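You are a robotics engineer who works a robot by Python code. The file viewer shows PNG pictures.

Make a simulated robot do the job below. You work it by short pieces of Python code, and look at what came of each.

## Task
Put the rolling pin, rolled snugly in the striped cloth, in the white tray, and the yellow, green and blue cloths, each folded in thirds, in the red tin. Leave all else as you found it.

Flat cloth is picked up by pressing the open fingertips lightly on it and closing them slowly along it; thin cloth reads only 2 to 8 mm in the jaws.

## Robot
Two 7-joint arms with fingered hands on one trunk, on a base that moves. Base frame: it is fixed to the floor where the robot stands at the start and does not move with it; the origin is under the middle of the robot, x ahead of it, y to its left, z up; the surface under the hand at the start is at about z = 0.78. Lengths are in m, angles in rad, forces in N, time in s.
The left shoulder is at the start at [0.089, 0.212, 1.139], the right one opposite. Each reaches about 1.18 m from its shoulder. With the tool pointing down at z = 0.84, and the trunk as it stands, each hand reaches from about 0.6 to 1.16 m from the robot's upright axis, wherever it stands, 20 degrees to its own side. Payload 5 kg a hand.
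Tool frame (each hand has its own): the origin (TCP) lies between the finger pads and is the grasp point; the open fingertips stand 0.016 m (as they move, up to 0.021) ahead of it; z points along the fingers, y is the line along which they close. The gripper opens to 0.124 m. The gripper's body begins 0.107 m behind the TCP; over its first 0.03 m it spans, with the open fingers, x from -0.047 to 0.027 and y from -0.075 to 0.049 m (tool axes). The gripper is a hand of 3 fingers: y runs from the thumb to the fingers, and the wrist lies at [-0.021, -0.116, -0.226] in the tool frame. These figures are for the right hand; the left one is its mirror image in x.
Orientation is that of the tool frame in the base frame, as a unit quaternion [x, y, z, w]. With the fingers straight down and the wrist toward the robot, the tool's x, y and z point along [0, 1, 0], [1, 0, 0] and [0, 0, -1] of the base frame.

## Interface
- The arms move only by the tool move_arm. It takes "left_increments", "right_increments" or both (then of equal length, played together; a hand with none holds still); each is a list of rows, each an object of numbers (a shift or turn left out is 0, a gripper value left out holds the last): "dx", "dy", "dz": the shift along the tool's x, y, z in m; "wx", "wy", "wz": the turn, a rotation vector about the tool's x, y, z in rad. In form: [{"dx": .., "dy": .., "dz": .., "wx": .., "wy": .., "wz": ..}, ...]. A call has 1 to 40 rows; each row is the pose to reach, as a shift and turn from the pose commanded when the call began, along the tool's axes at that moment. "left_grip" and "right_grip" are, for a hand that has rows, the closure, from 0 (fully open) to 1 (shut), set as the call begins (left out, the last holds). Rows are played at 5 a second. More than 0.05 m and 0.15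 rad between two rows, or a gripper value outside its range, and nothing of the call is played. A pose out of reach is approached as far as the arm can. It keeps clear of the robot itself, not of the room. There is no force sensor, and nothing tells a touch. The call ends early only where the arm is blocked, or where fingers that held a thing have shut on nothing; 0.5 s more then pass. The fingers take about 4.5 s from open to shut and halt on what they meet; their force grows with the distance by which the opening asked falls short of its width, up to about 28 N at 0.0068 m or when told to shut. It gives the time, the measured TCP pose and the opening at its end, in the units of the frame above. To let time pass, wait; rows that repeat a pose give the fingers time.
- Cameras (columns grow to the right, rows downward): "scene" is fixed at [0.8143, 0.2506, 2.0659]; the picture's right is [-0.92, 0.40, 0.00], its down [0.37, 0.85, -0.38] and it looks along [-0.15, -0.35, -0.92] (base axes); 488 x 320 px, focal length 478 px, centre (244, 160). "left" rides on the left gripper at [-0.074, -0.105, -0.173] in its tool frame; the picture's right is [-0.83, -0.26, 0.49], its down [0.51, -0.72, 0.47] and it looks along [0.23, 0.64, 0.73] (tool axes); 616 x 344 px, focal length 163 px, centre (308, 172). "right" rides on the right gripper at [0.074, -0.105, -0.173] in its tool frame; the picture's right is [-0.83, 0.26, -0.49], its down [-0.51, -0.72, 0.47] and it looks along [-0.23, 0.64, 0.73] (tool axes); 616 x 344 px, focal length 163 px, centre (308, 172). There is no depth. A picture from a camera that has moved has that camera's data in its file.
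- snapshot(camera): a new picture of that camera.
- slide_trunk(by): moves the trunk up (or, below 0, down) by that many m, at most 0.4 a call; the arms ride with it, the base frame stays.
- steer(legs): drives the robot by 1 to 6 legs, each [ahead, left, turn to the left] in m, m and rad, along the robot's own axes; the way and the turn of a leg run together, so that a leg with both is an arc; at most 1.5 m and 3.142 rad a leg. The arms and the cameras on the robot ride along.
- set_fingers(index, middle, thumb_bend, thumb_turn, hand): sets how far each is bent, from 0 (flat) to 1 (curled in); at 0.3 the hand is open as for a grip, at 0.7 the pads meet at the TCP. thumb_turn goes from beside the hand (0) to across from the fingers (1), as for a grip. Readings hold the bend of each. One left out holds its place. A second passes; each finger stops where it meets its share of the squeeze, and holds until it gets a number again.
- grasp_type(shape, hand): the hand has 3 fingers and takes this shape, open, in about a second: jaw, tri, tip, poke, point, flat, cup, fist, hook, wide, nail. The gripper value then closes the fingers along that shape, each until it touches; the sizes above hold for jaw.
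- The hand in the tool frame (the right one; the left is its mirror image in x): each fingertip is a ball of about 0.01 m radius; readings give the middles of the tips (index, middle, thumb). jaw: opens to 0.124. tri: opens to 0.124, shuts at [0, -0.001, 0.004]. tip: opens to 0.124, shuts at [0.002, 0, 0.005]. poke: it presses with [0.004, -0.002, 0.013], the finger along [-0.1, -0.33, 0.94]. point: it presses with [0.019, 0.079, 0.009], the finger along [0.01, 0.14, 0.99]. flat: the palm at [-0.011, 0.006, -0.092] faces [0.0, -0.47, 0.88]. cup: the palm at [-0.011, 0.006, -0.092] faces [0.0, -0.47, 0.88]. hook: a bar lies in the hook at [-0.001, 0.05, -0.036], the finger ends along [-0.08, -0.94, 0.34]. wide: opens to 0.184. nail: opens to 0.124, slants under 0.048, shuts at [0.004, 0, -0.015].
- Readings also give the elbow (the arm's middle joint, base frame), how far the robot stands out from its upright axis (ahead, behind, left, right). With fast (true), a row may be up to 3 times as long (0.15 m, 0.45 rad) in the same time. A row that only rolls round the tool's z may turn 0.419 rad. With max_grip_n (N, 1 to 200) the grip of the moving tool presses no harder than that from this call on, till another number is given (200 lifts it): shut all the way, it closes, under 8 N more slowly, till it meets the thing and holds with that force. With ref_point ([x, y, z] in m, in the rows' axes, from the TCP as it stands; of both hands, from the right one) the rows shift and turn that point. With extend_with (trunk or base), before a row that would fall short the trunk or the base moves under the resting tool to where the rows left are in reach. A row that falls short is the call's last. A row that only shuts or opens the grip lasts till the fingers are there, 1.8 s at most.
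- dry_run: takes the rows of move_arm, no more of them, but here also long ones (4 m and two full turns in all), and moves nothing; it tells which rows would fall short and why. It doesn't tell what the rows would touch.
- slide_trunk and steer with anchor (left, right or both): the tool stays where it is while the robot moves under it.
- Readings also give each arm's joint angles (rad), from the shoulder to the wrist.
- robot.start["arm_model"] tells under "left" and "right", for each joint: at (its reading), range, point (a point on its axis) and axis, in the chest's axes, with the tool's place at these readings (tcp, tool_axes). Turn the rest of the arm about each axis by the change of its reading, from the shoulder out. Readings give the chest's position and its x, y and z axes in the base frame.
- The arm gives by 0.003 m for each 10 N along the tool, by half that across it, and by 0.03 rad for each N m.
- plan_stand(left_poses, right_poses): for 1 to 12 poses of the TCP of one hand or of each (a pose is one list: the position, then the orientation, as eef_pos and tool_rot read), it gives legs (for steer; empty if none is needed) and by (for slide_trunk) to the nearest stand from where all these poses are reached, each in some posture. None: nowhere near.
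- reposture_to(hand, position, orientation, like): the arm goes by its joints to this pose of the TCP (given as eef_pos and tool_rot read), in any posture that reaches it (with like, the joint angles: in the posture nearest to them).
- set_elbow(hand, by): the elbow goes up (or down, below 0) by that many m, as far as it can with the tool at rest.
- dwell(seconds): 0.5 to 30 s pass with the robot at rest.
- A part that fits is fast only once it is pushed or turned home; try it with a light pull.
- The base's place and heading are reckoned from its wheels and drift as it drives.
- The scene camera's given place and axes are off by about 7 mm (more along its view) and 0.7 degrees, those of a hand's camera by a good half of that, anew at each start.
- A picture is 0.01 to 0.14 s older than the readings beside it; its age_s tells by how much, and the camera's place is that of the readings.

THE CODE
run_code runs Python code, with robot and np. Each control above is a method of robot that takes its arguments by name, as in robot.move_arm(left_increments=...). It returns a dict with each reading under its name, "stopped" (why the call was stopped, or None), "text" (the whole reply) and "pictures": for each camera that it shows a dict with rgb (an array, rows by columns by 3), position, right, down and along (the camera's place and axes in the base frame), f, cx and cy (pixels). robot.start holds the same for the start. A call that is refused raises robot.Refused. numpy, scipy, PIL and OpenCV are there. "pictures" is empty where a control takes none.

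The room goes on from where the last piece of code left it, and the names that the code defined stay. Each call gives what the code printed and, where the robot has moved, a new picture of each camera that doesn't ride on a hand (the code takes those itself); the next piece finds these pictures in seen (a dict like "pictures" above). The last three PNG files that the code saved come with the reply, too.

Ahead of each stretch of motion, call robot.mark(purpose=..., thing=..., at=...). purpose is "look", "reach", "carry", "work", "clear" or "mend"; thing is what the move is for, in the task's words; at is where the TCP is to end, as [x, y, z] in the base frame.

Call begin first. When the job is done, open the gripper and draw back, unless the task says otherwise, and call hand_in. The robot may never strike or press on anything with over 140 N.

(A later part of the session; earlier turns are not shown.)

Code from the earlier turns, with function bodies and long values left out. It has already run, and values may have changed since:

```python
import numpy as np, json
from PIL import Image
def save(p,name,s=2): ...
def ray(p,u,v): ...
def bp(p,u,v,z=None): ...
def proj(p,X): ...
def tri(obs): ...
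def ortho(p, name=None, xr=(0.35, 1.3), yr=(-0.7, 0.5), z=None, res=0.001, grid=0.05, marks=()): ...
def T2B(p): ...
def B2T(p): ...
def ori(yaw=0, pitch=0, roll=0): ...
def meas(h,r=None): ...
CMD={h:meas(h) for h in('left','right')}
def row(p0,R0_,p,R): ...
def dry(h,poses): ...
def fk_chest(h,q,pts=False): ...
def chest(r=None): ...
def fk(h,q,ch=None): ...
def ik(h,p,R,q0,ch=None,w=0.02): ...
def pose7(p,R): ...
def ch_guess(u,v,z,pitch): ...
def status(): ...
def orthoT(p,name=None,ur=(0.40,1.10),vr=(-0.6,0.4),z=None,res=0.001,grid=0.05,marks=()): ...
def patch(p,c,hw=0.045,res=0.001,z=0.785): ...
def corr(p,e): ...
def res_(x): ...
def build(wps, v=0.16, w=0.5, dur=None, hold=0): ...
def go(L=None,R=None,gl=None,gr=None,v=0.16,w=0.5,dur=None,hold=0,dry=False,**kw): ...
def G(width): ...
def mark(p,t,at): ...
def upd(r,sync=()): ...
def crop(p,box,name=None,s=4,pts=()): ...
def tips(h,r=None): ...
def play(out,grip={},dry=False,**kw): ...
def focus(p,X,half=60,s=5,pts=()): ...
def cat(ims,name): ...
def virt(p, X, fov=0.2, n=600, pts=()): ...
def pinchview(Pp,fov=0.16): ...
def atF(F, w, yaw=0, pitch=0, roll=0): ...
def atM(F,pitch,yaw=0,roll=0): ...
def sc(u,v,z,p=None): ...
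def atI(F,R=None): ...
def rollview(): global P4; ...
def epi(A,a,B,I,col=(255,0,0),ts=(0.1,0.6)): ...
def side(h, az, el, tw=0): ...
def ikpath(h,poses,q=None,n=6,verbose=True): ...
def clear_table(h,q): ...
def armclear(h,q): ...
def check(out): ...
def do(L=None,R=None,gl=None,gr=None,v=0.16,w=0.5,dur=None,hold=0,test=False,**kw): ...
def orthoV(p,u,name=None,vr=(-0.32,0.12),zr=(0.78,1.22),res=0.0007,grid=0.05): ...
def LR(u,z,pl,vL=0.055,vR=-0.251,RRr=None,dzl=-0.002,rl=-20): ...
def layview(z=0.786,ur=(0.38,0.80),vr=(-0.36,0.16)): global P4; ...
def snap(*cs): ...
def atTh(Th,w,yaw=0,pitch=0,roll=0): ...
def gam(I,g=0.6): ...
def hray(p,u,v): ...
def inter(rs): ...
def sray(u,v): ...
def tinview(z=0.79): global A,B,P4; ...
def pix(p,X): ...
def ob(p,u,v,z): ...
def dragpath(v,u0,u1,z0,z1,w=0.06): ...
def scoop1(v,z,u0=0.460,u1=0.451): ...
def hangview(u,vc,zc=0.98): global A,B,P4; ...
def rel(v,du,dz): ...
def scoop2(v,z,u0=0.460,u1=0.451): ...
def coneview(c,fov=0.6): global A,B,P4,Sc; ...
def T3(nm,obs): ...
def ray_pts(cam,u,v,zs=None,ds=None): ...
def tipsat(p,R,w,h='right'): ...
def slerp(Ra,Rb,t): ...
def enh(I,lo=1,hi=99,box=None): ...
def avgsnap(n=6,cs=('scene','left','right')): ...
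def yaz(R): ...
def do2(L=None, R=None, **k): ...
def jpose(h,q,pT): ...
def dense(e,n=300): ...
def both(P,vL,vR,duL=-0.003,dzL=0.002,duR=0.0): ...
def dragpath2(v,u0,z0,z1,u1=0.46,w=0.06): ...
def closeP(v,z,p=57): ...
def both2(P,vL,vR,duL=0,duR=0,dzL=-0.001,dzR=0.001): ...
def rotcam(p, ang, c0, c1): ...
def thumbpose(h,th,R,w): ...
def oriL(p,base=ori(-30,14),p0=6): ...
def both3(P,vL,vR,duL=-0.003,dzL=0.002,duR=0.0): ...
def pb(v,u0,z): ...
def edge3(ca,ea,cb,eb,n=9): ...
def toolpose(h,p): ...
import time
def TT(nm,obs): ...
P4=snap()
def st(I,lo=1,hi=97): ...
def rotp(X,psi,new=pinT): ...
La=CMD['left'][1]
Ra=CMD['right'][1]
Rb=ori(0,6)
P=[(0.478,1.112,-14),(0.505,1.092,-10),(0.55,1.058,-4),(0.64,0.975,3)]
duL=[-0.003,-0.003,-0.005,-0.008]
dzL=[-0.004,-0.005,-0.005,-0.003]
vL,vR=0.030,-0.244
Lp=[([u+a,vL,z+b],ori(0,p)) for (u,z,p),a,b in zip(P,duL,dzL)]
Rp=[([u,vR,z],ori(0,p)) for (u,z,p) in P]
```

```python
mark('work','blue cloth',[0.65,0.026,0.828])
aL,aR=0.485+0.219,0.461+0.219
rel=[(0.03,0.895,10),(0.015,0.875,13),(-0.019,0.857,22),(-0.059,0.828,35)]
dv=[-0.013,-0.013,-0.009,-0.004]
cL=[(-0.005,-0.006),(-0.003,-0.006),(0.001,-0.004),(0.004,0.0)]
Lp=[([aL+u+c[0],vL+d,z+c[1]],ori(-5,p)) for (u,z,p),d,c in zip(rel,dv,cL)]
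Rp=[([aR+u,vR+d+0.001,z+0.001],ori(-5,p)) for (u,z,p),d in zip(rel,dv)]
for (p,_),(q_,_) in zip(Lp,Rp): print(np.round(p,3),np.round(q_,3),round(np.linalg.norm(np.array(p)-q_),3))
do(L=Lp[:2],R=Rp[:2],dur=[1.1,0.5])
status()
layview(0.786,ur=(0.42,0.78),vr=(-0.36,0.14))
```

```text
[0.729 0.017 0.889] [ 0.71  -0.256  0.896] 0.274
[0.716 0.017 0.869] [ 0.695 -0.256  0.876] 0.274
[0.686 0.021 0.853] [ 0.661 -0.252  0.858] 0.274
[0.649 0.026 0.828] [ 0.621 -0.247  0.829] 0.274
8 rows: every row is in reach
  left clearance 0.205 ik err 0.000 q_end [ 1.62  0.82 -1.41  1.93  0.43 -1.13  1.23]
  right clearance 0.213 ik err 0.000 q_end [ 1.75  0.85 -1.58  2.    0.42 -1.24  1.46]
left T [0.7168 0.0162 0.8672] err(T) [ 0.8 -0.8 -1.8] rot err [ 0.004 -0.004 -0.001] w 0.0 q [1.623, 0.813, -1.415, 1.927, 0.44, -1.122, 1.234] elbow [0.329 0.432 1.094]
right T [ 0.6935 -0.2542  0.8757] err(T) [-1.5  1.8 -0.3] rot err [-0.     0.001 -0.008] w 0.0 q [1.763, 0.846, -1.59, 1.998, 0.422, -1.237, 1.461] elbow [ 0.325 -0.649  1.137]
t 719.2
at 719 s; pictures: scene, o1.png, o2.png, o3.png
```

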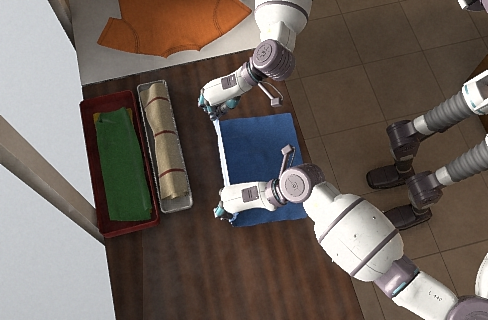

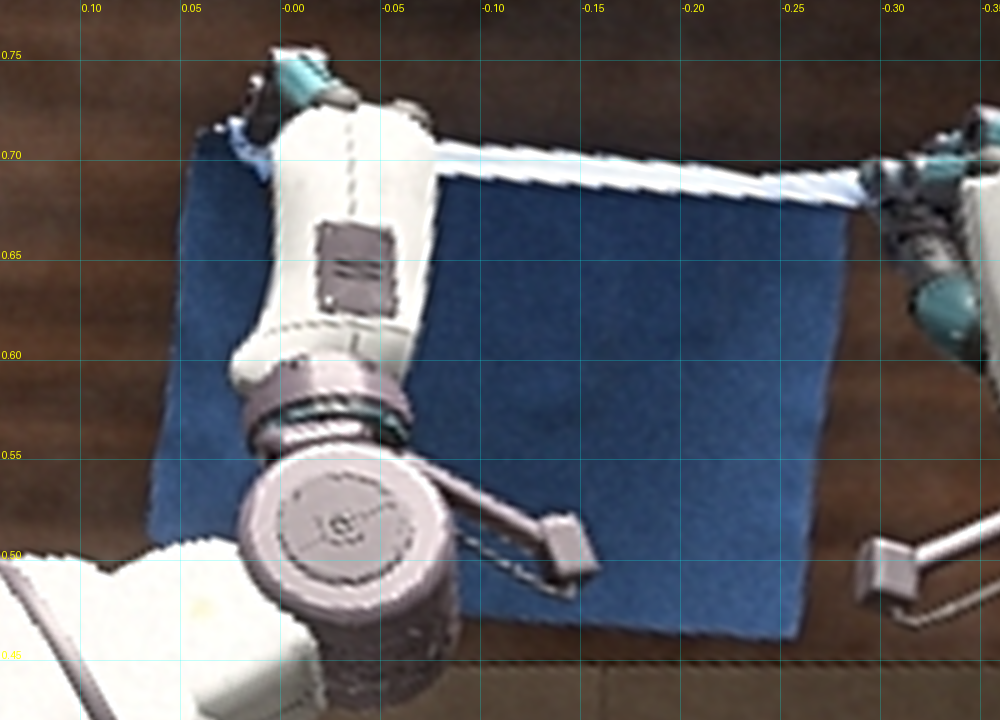

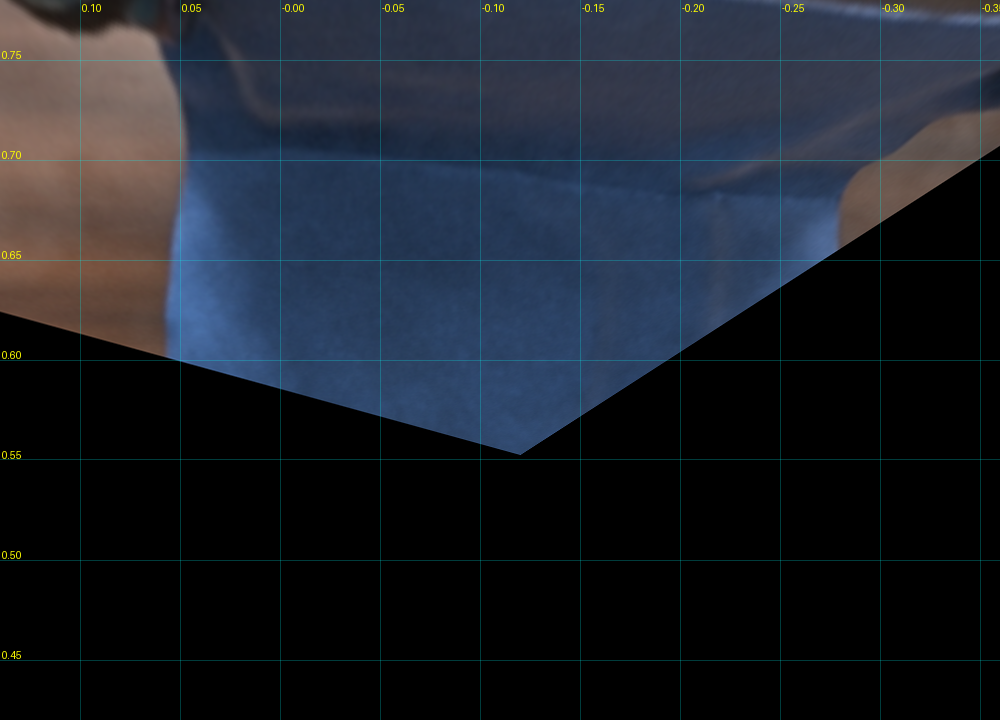

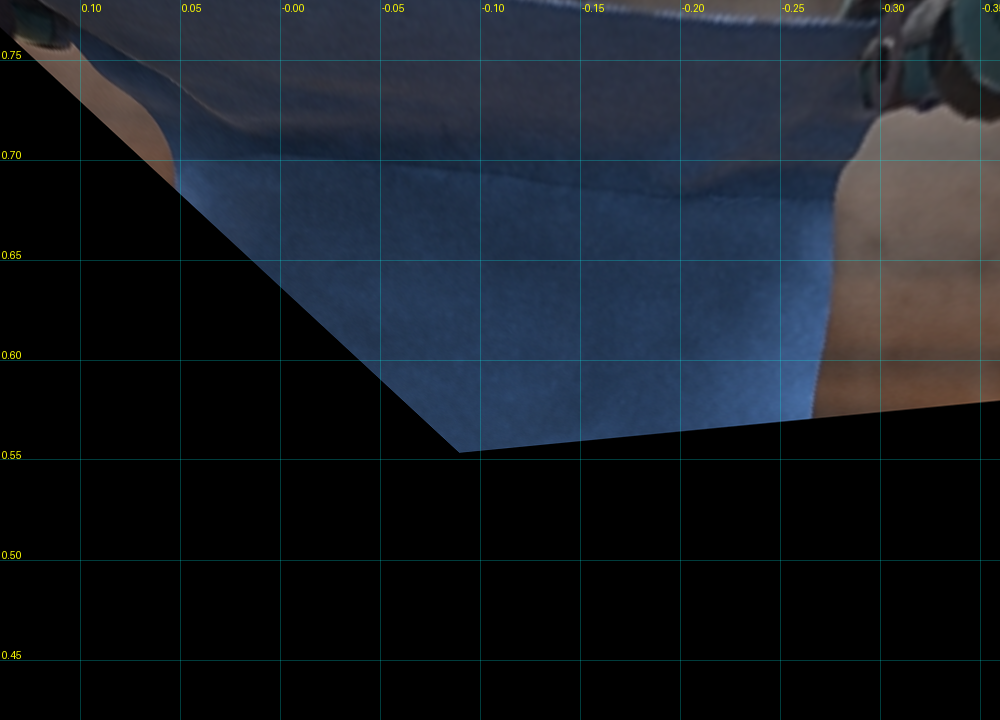

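```python
do(L=Lp[2:],R=Rp[2:],dur=[0.6,0.8])
status()
layview(0.79,ur=(0.42,0.78),vr=(-0.36,0.14))
cat([gam(virt(P4['right'],meas('left')[0],0.2),0.8),gam(virt(P4['left'],meas('right')[0],0.2),0.8)],'c1.png');gam(Image.open('o1.png'),0.8).save('o1.png')
```

```text
7 rows: every row is in reach
  left clearance 0.097 ik err 0.000 q_end [ 1.34  0.91 -1.44  2.11 -0.31 -1.11  1.58]
  right clearance 0.103 ik err 0.000 q_end [ 1.54  0.88 -1.7   2.17 -0.3  -1.4   1.76]
left T [0.6489 0.0251 0.8257] err(T) [-0.1 -0.9 -2.3] rot err [ 0.005 -0.003 -0.004] w 0.0 q [1.34, 0.909, -1.436, 2.108, -0.307, -1.112, 1.583] elbow [0.252 0.464 1.029]
right T [ 0.6195 -0.2454  0.8293] err(T) [-1.5  1.6  0.3] rot err [0.006 0.005 0.001] w 0.0 q [1.532, 0.876, -1.698, 2.171, -0.293, -1.398, 1.758] elbow [ 0.283 -0.66   1.067]
t 720.9
at 721 s; pictures: scene, o3.png, c1.png, o1.png
```

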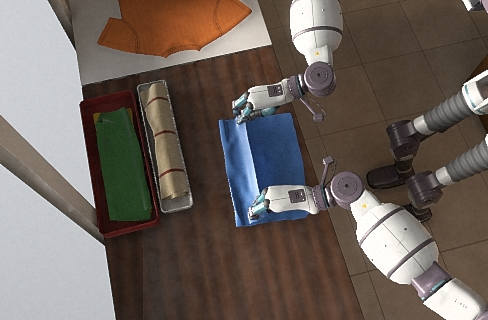

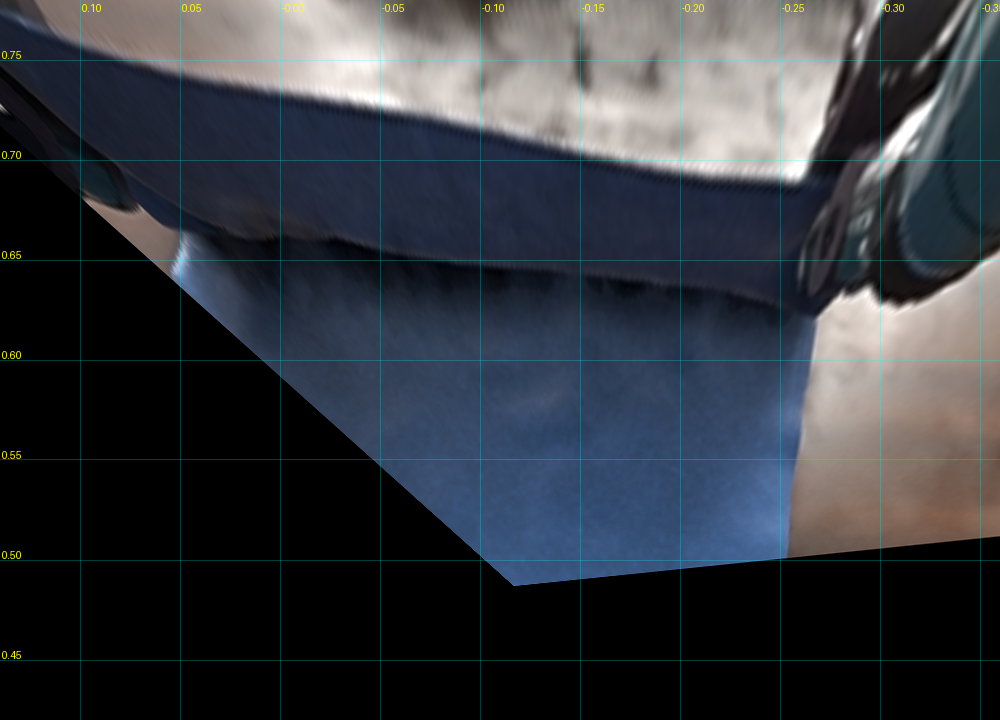

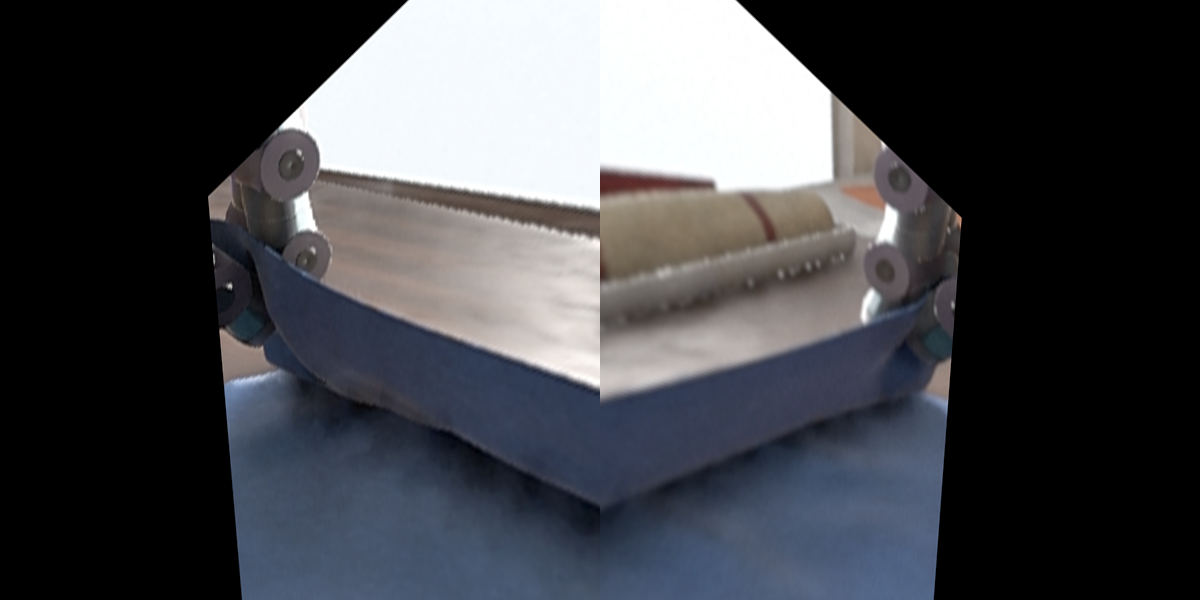

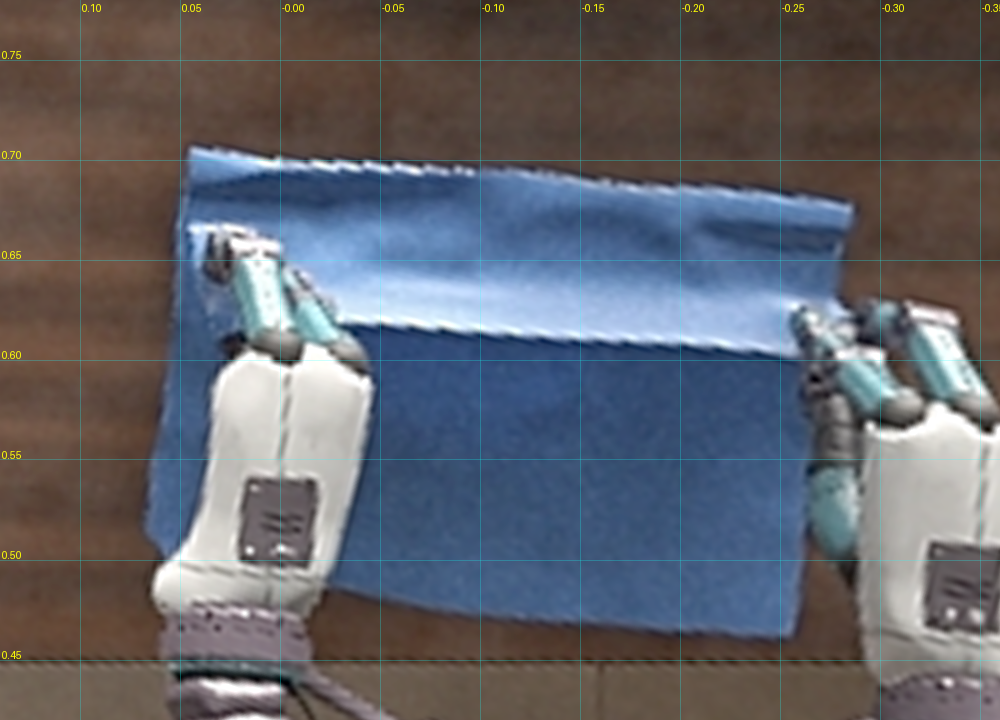

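```python
mark('clear','blue cloth',[0.50,0.036,0.826])
rel=[(-0.003,0.827,33),(-0.045,0.824,22),(-0.08,0.828,13)]
Lp=[([0.649+u,0.026+d,z+0.002],ori(y,p)) for (u,z,p),d,y in zip(rel,(0,0.004,0.007),(-5,-4,-2))]
Rp=[([0.621+u,-0.247+d,z+0.001],ori(y,p)) for (u,z,p),d,y in zip(rel,(0,0.004,0.007),(-5,-4,-2))]
u0L,u0R=0.532,0.505;vL,vR=0.036,-0.237
Lp.append(atF([u0L+0.008,vL,0.822],0.06,0,3));Rp.append(atF([u0R+0.008,vR,0.822],0.06,0,3))
do(L=Lp,R=Rp,dur=[0.7,0.7,0.5,0.7],gl=G(0.06),gr=G(0.06))
status()
layview(0.788,ur=(0.42,0.78),vr=(-0.36,0.14))
gam(Image.open('o1.png'),0.8).save('o1.png')
```

```text
13 rows: every row is in reach
  left clearance 0.098 ik err 0.000 q_end [ 1.44  0.97 -1.43  2.35  0.39 -1.43  1.43]
  right clearance 0.104 ik err 0.000 q_end [ 1.63  0.97 -1.66  2.4   0.38 -1.42  1.56]
left T [0.4999 0.0365 0.8229] err(T) [ 0.6  0.5 -1.5] rot err [-0.    -0.003 -0.   ] w 0.0588 q [1.442, 0.974, -1.426, 2.353, 0.387, -1.422, 1.429] elbow [0.253 0.484 1.069]
right T [ 0.471  -0.2366  0.824 ] err(T) [-1.3  0.4 -0.4] rot err [-0.003  0.    -0.005] w 0.0588 q [1.635, 0.97, -1.674, 2.407, 0.375, -1.415, 1.566] elbow [ 0.267 -0.689  1.111]
t 724.0
at 724 s; pictures: scene, o2.png, o3.png, o1.png
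```

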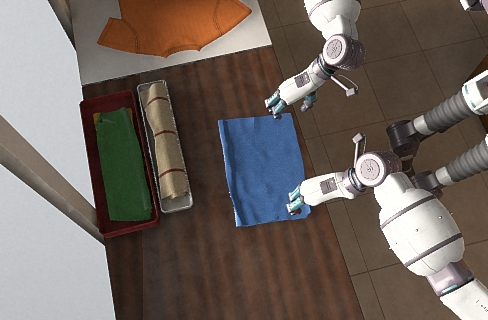

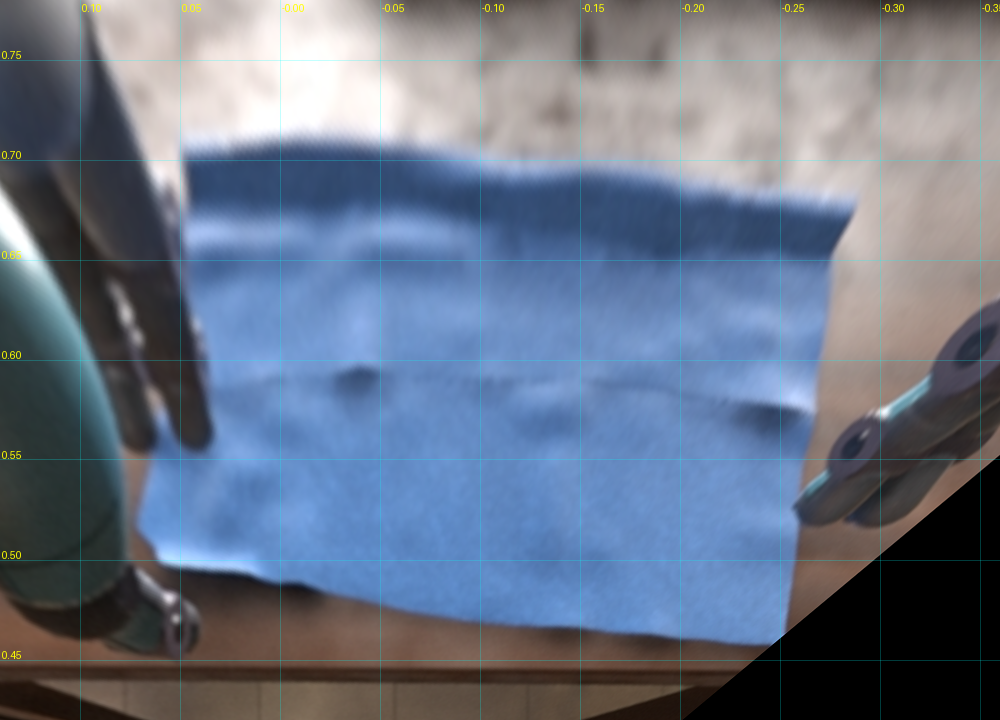

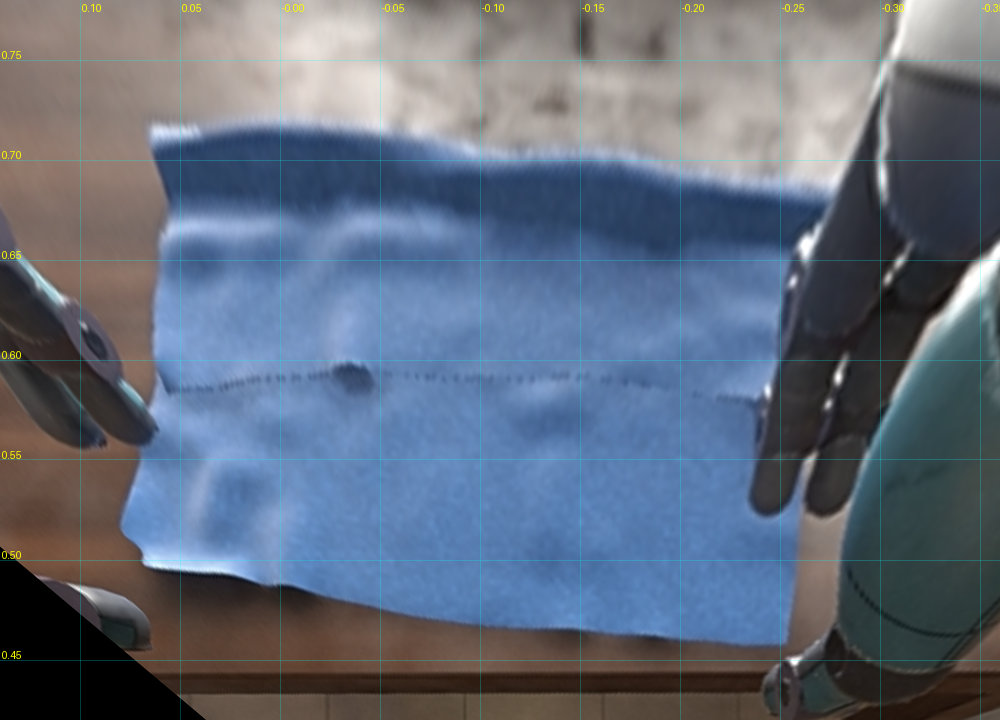

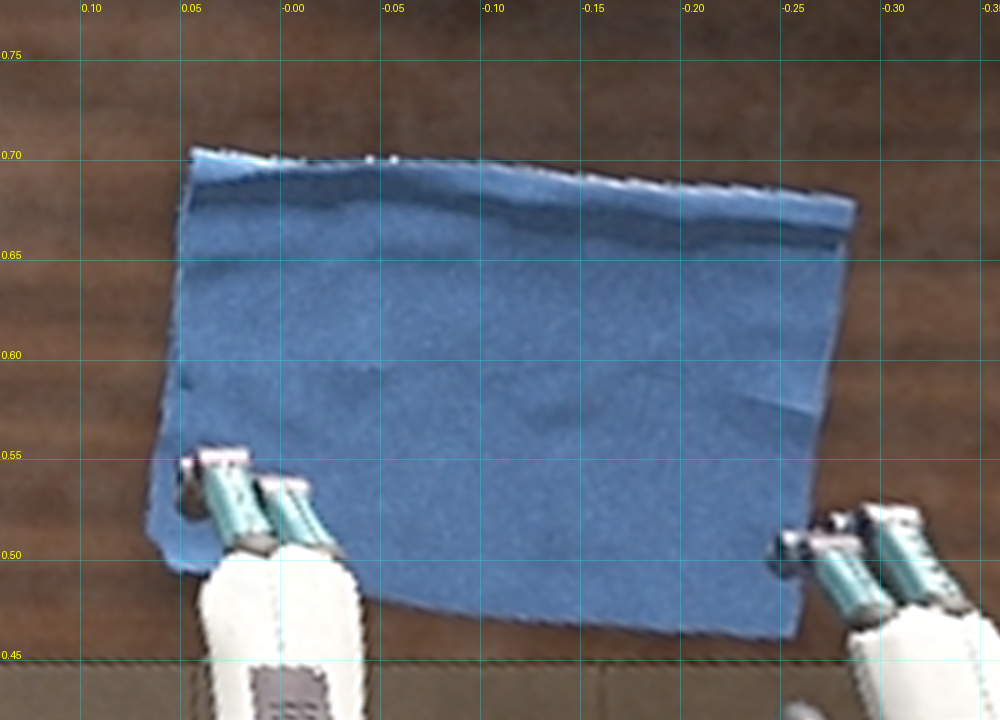

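```python
mark('reach','blue cloth',[0.44,vL,0.79])
u0L,u0R=0.533,0.503
Lp=dragpath2(vL,u0L,0.791,0.7888);Rp=dragpath2(vR,u0R,0.7918,0.7916)
for (p,_),(q_,_) in zip(Lp,Rp): print(np.round(p,3),np.round(q_,3))
do(L=Lp,R=Rp,dur=[.4,.5,.6,.55,.55,.55])
status()
P4=snap();pinchview(P4,0.2)
gam(orthoT(P4['scene'],None,ur=(0.38,0.72),vr=(-0.34,0.12),z=0.788,res=0.0005,grid=0.02),0.8).save('o1.png')
```

```text
[0.496 0.036 0.81 ] [ 0.466 -0.237  0.811]
[0.493 0.036 0.796] [ 0.463 -0.237  0.797]
[0.468 0.036 0.792] [ 0.45  -0.237  0.78 ]
[0.451 0.036 0.779] [ 0.442 -0.237  0.773]
[0.439 0.036 0.769] [ 0.435 -0.237  0.769]
[0.43  0.036 0.762] [ 0.43  -0.237  0.765]
20 rows: every row is in reach
  left clearance 0.171 ik err 0.000 q_end [ 1.04  0.94 -1.73  2.28 -1.04 -1.54  1.83]
  right clearance 0.174 ik err 0.000 q_end [ 1.25  0.9  -1.96  2.28 -0.99 -1.64  1.89]
left T [0.43   0.0359 0.763 ] err(T) [ 0.5 -0.1  1.3] rot err [-0.001 -0.004  0.001] w 0.0607 q [1.037, 0.946, -1.723, 2.279, -1.044, -1.531, 1.827] elbow [0.163 0.476 0.971]
right T [ 0.4286 -0.236   0.7669] err(T) [-0.9  1.   2.4] rot err [-0.007  0.    -0.001] w 0.061 q [1.239, 0.902, -1.95, 2.283, -0.997, -1.637, 1.883] elbow [ 0.208 -0.669  0.993]
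t 728.4
at 728 s; pictures: scene, c1.png, c2.png, o1.png
```

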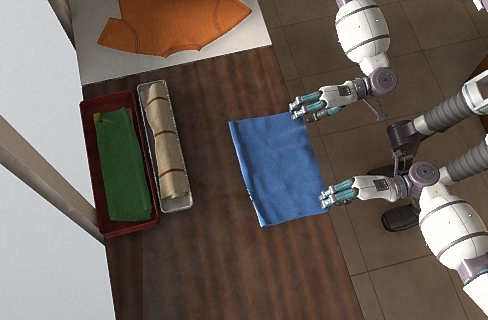

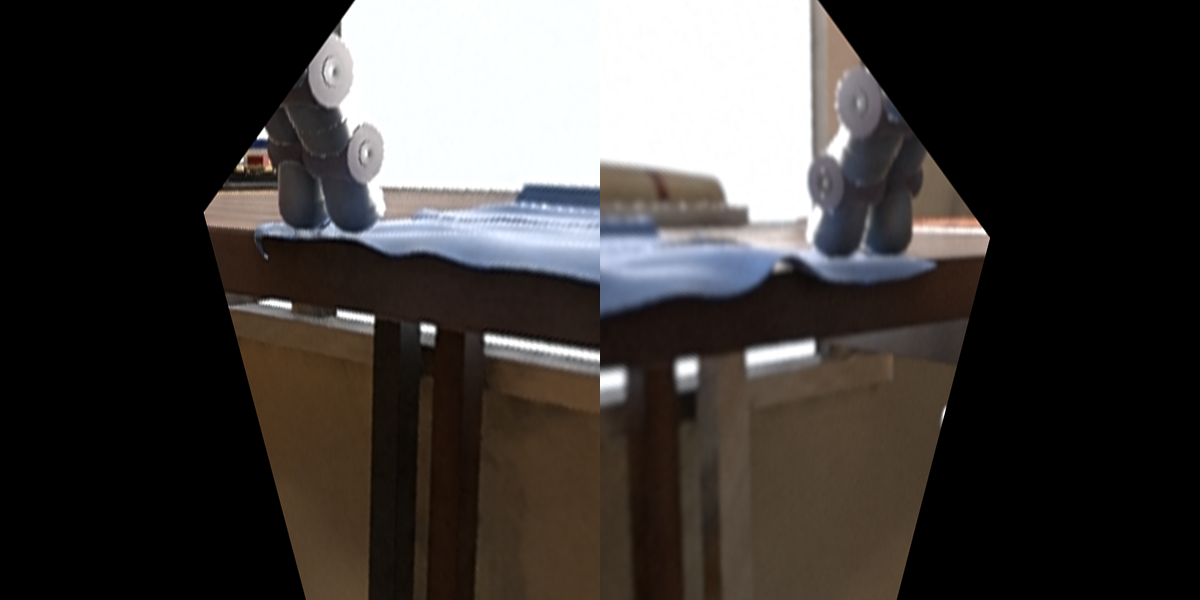

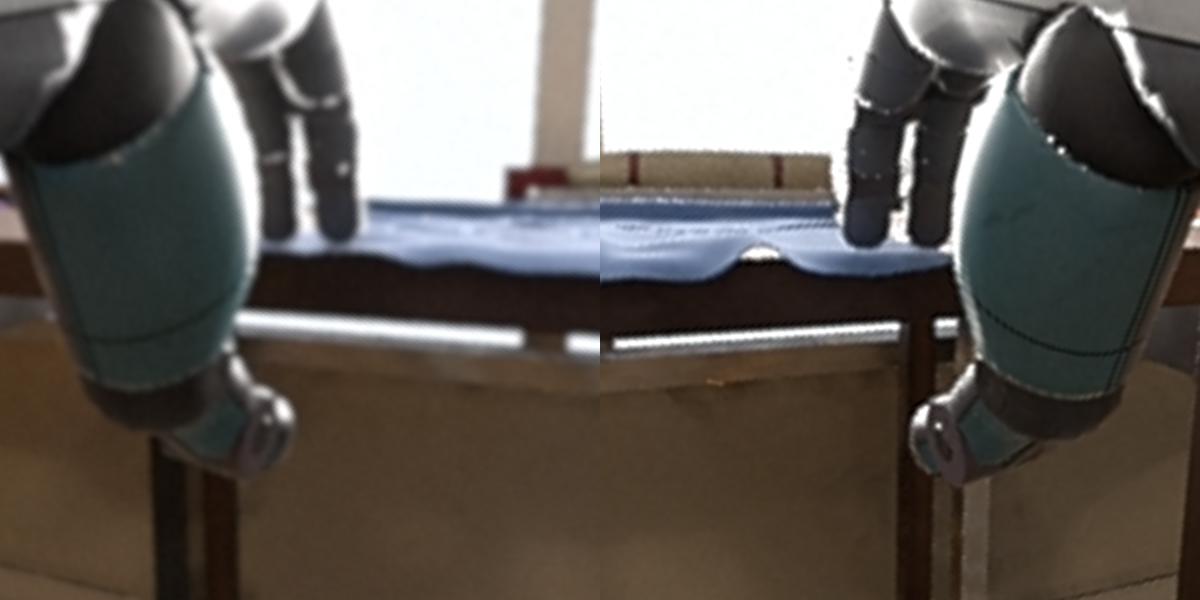

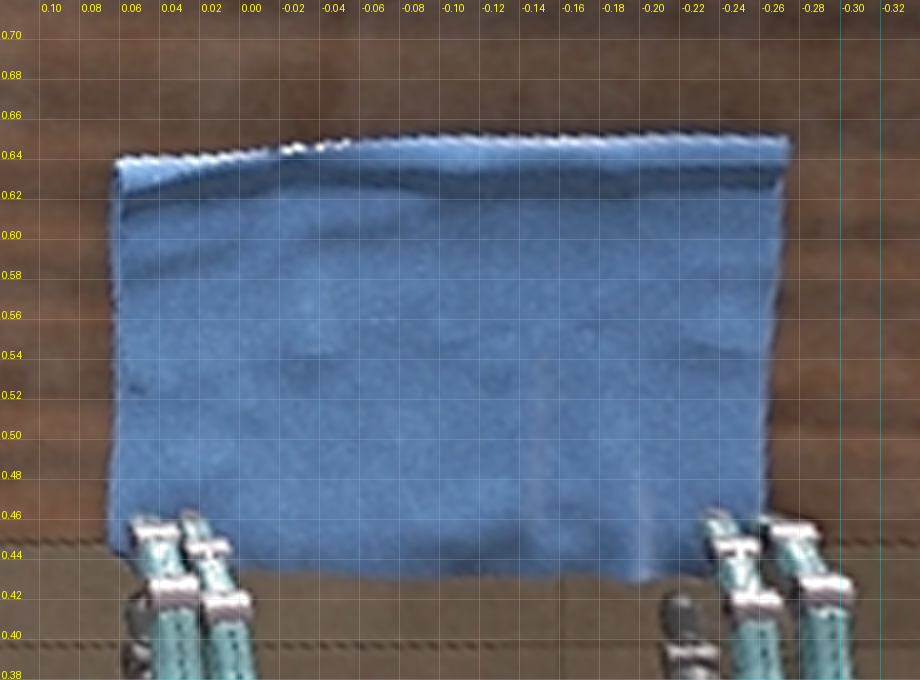

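```python
do(L=scoop1(vL,0.7893),R=scoop1(vR,0.7922),dur=[.45,.5,.5],gl=G(0.021),gr=G(0.021))
status()
P4=snap();pinchview(P4,0.16)
```

```text
8 rows: every row is in reach
  left clearance 0.189 ik err 0.000 q_end [ 1.02  0.92 -1.74  2.21 -1.23 -1.58  1.88]
  right clearance 0.177 ik err 0.000 q_end [ 1.22  0.88 -1.97  2.21 -1.17 -1.69  1.92]
left T [0.4366 0.0359 0.7752] err(T) [-0.2 -0.1  0.1] rot err [ 0.008 -0.005 -0.003] w 0.0206 q [1.012, 0.923, -1.728, 2.213, -1.227, -1.571, 1.876] elbow [0.161 0.47  0.961]
right T [ 0.4356 -0.2363  0.7784] err(T) [-1.3  0.7  0.4] rot err [-0.002  0.002 -0.   ] w 0.0238 q [1.223, 0.876, -1.97, 2.213, -1.175, -1.695, 1.92] elbow [ 0.21  -0.661  0.983]
t 730.7
at 731 s; pictures: scene, c1.png, c2.png
```

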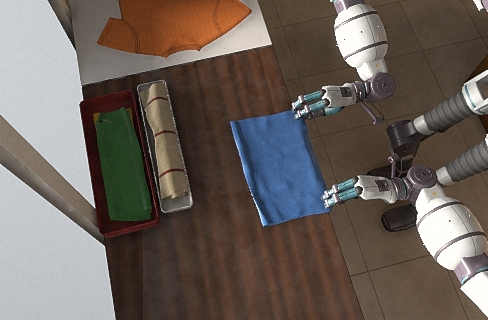

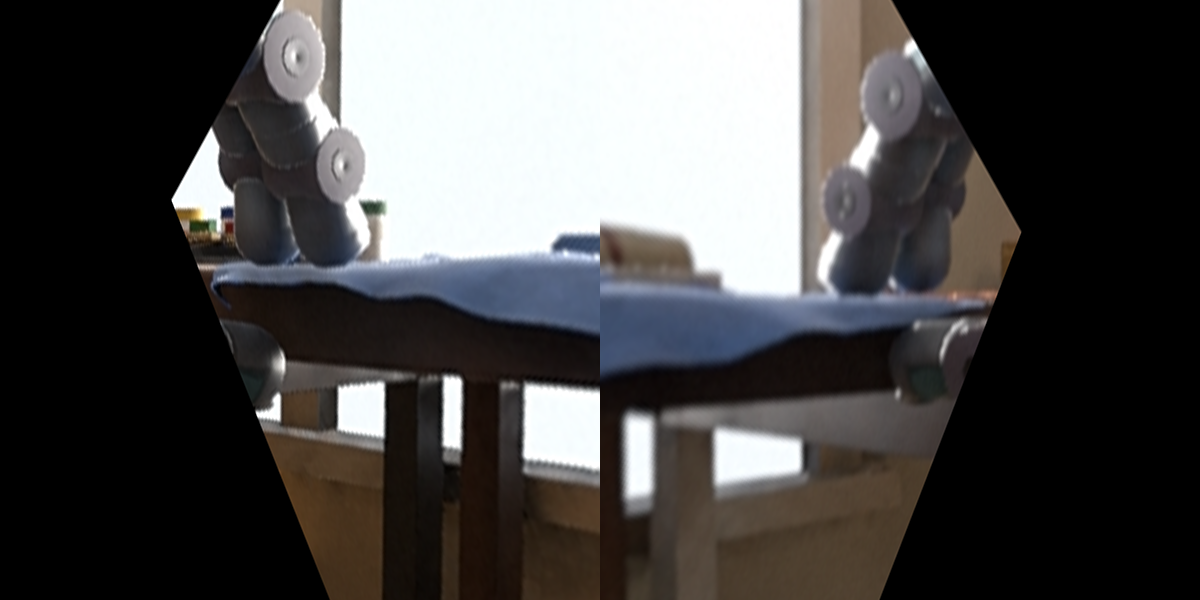

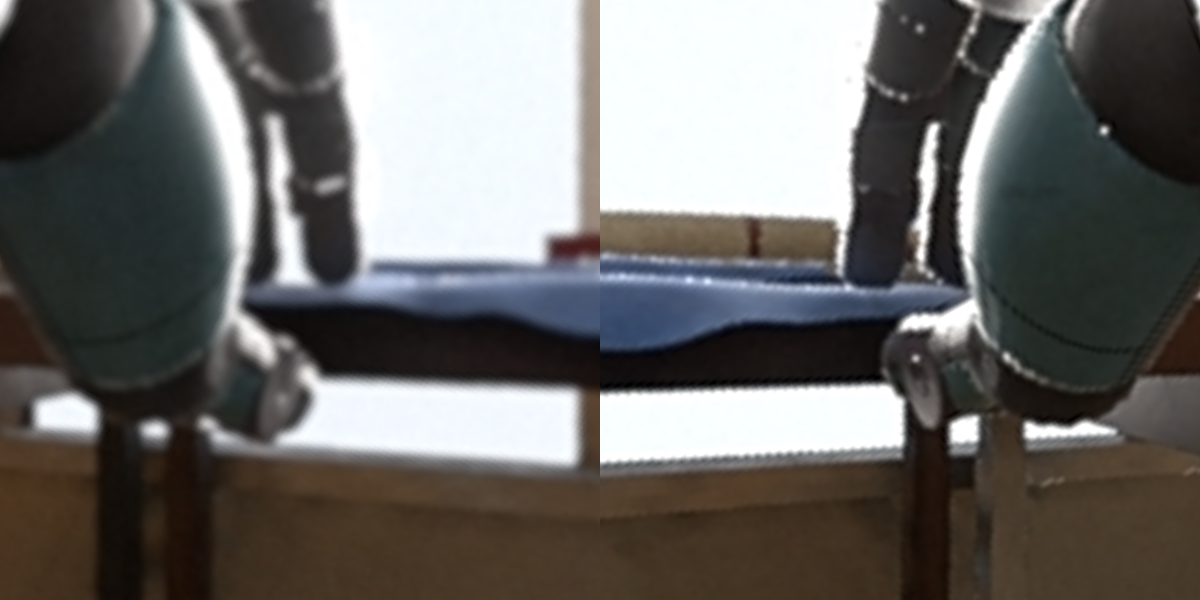

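```python
do(L=closeP(vL,0.7945),R=closeP(vR,0.7965),dur=[0.5,0.5],gl=1,gr=1,max_grip_n=25,hold=2)
status()
P4=snap();pinchview(P4,0.16)
gam(orthoT(P4['scene'],None,ur=(0.38,0.72),vr=(-0.34,0.12),z=0.788,res=0.0005,grid=0.02),0.8).save('o1.png')
```

```text
7 rows: every row is in reach
  left clearance 0.189 ik err 0.000 q_end [ 1.02  0.93 -1.72  2.25 -1.21 -1.57  1.85]
  right clearance 0.178 ik err 0.000 q_end [ 1.24  0.89 -1.96  2.25 -1.14 -1.69  1.89]
left T [0.4365 0.0359 0.788 ] err(T) [-0.  -0.1 -0.1] rot err [ 0.004 -0.002  0.001] w 0.0 q [1.016, 0.937, -1.716, 2.25, -1.206, -1.564, 1.847] elbow [0.159 0.474 0.965]
right T [ 0.4359 -0.2365  0.7904] err(T) [-0.6  0.5  0.3] rot err [ 0.002  0.004 -0.003] w 0.0071 q [1.232, 0.892, -1.958, 2.251, -1.147, -1.682, 1.892] elbow [ 0.208 -0.666  0.989]
t 732.7
at 733 s; pictures: scene, c1.png, c2.png, o1.png
```

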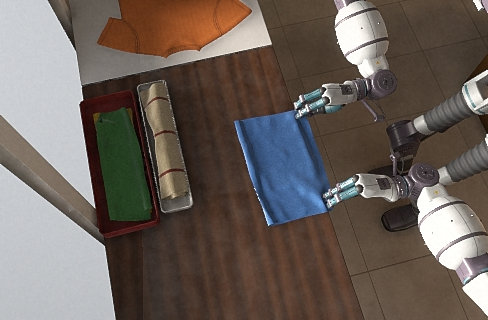

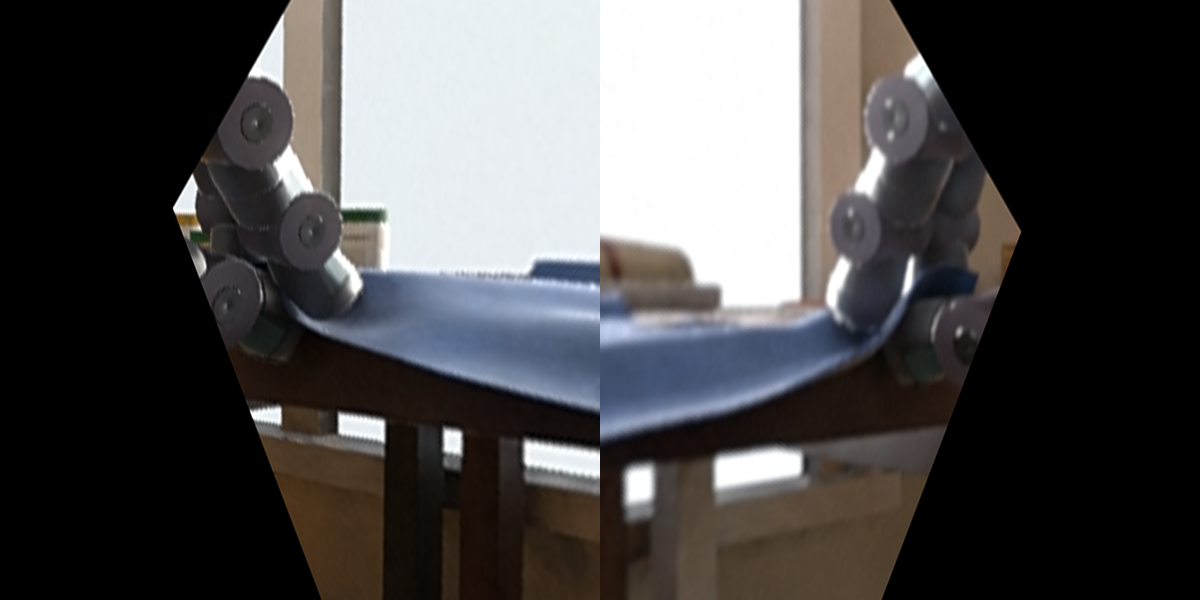

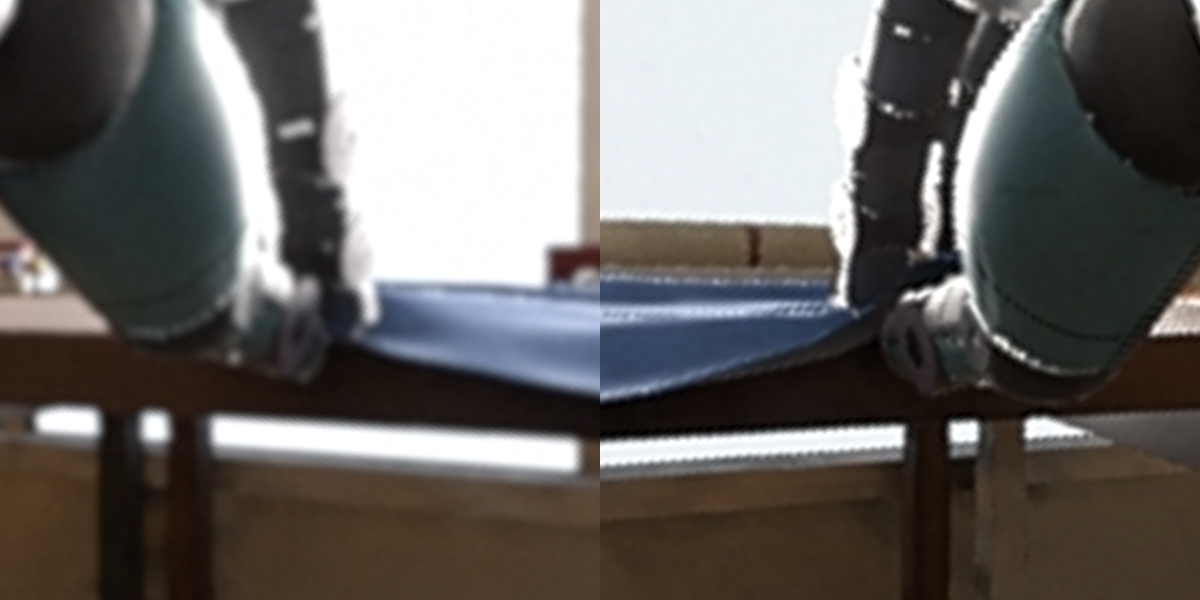

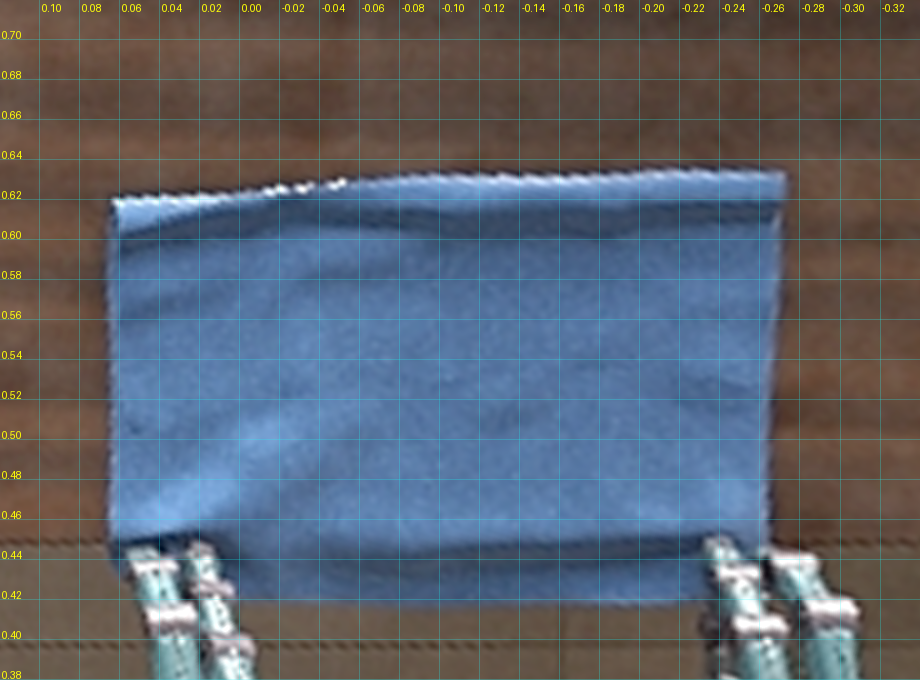

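```python
r=robot.snapshot(camera='right');print({k:v for k,v in r.items() if 'width' in k or 'open' in k})
mark('work','blue cloth',[0.509,vL,0.821])
Lp=[([0.428,vL,0.790],ori(0,58)),([0.40,vL,0.799],ori(0,61)),([0.365,vL+0.001,0.812],ori(0,66))]
Rp=[([0.428,vR,0.792],ori(0,58)),([0.396,vR,0.801],ori(0,61)),([0.355,vR-0.001,0.815],ori(0,66))]
do(L=Lp[:1],R=Rp[:1],dur=[0.4],gl=1,gr=1)
status()
```

```text
{}
2 rows: every row is in reach
  left clearance 0.194 ik err 0.000 q_end [ 1.    0.94 -1.73  2.25 -1.24 -1.58  1.85]
  right clearance 0.184 ik err 0.000 q_end [ 1.22  0.89 -1.97  2.25 -1.18 -1.7   1.89]
left T [0.4285 0.0359 0.7894] err(T) [ 0.5 -0.1 -0.6] rot err [ 0.009 -0.004 -0.001] w 0.0 q [1.019, 0.937, -1.738, 2.257, -1.229, -1.587, 1.85] elbow [0.159 0.474 0.965]
right T [ 0.4273 -0.2365  0.7916] err(T) [-0.7  0.5 -0.4] rot err [-0.     0.006  0.002] w 0.0024 q [1.216, 0.892, -1.965, 2.253, -1.183, -1.7, 1.892] elbow [ 0.204 -0.666  0.985]
t 733.8
at 734 s; pictures: scene
```

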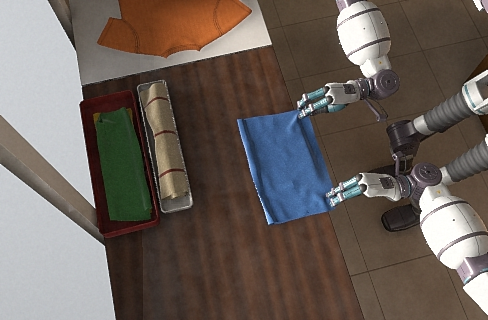

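```python
do(L=Lp[1:],R=Rp[1:],dur=[0.5,0.6])
status()
P4=snap();pinchview(P4,0.2)
gam(orthoT(P4['scene'],None,ur=(0.32,0.62),vr=(-0.34,0.12),z=0.788,res=0.0005,grid=0.02),0.8).save('o1.png')
```

```text
6 rows: every row is in reach
  left clearance 0.206 ik err 0.000 q_end [ 0.93  0.93 -1.81  2.27 -1.5  -1.71  1.82]
  right clearance 0.193 ik err 0.000 q_end [ 1.12  0.88 -2.04  2.28 -1.46 -1.84  1.82]
left T [0.3656 0.0368 0.8116] err(T) [ 0.6 -0.2 -0.4] rot err [ 0.007 -0.004  0.002] w 0.0 q [0.934, 0.937, -1.803, 2.274, -1.492, -1.696, 1.826] elbow [0.134 0.475 0.952]
right T [ 0.3536 -0.2377  0.8144] err(T) [-1.4  0.3 -0.6] rot err [0.003 0.    0.   ] w 0.0024 q [0.993, 0.918, -1.892, 2.285, -1.497, -1.744, 1.812] elbow [ 0.142 -0.673  0.953]
t 735.7
at 736 s; pictures: scene, c1.png, c2.png, o1.png
```

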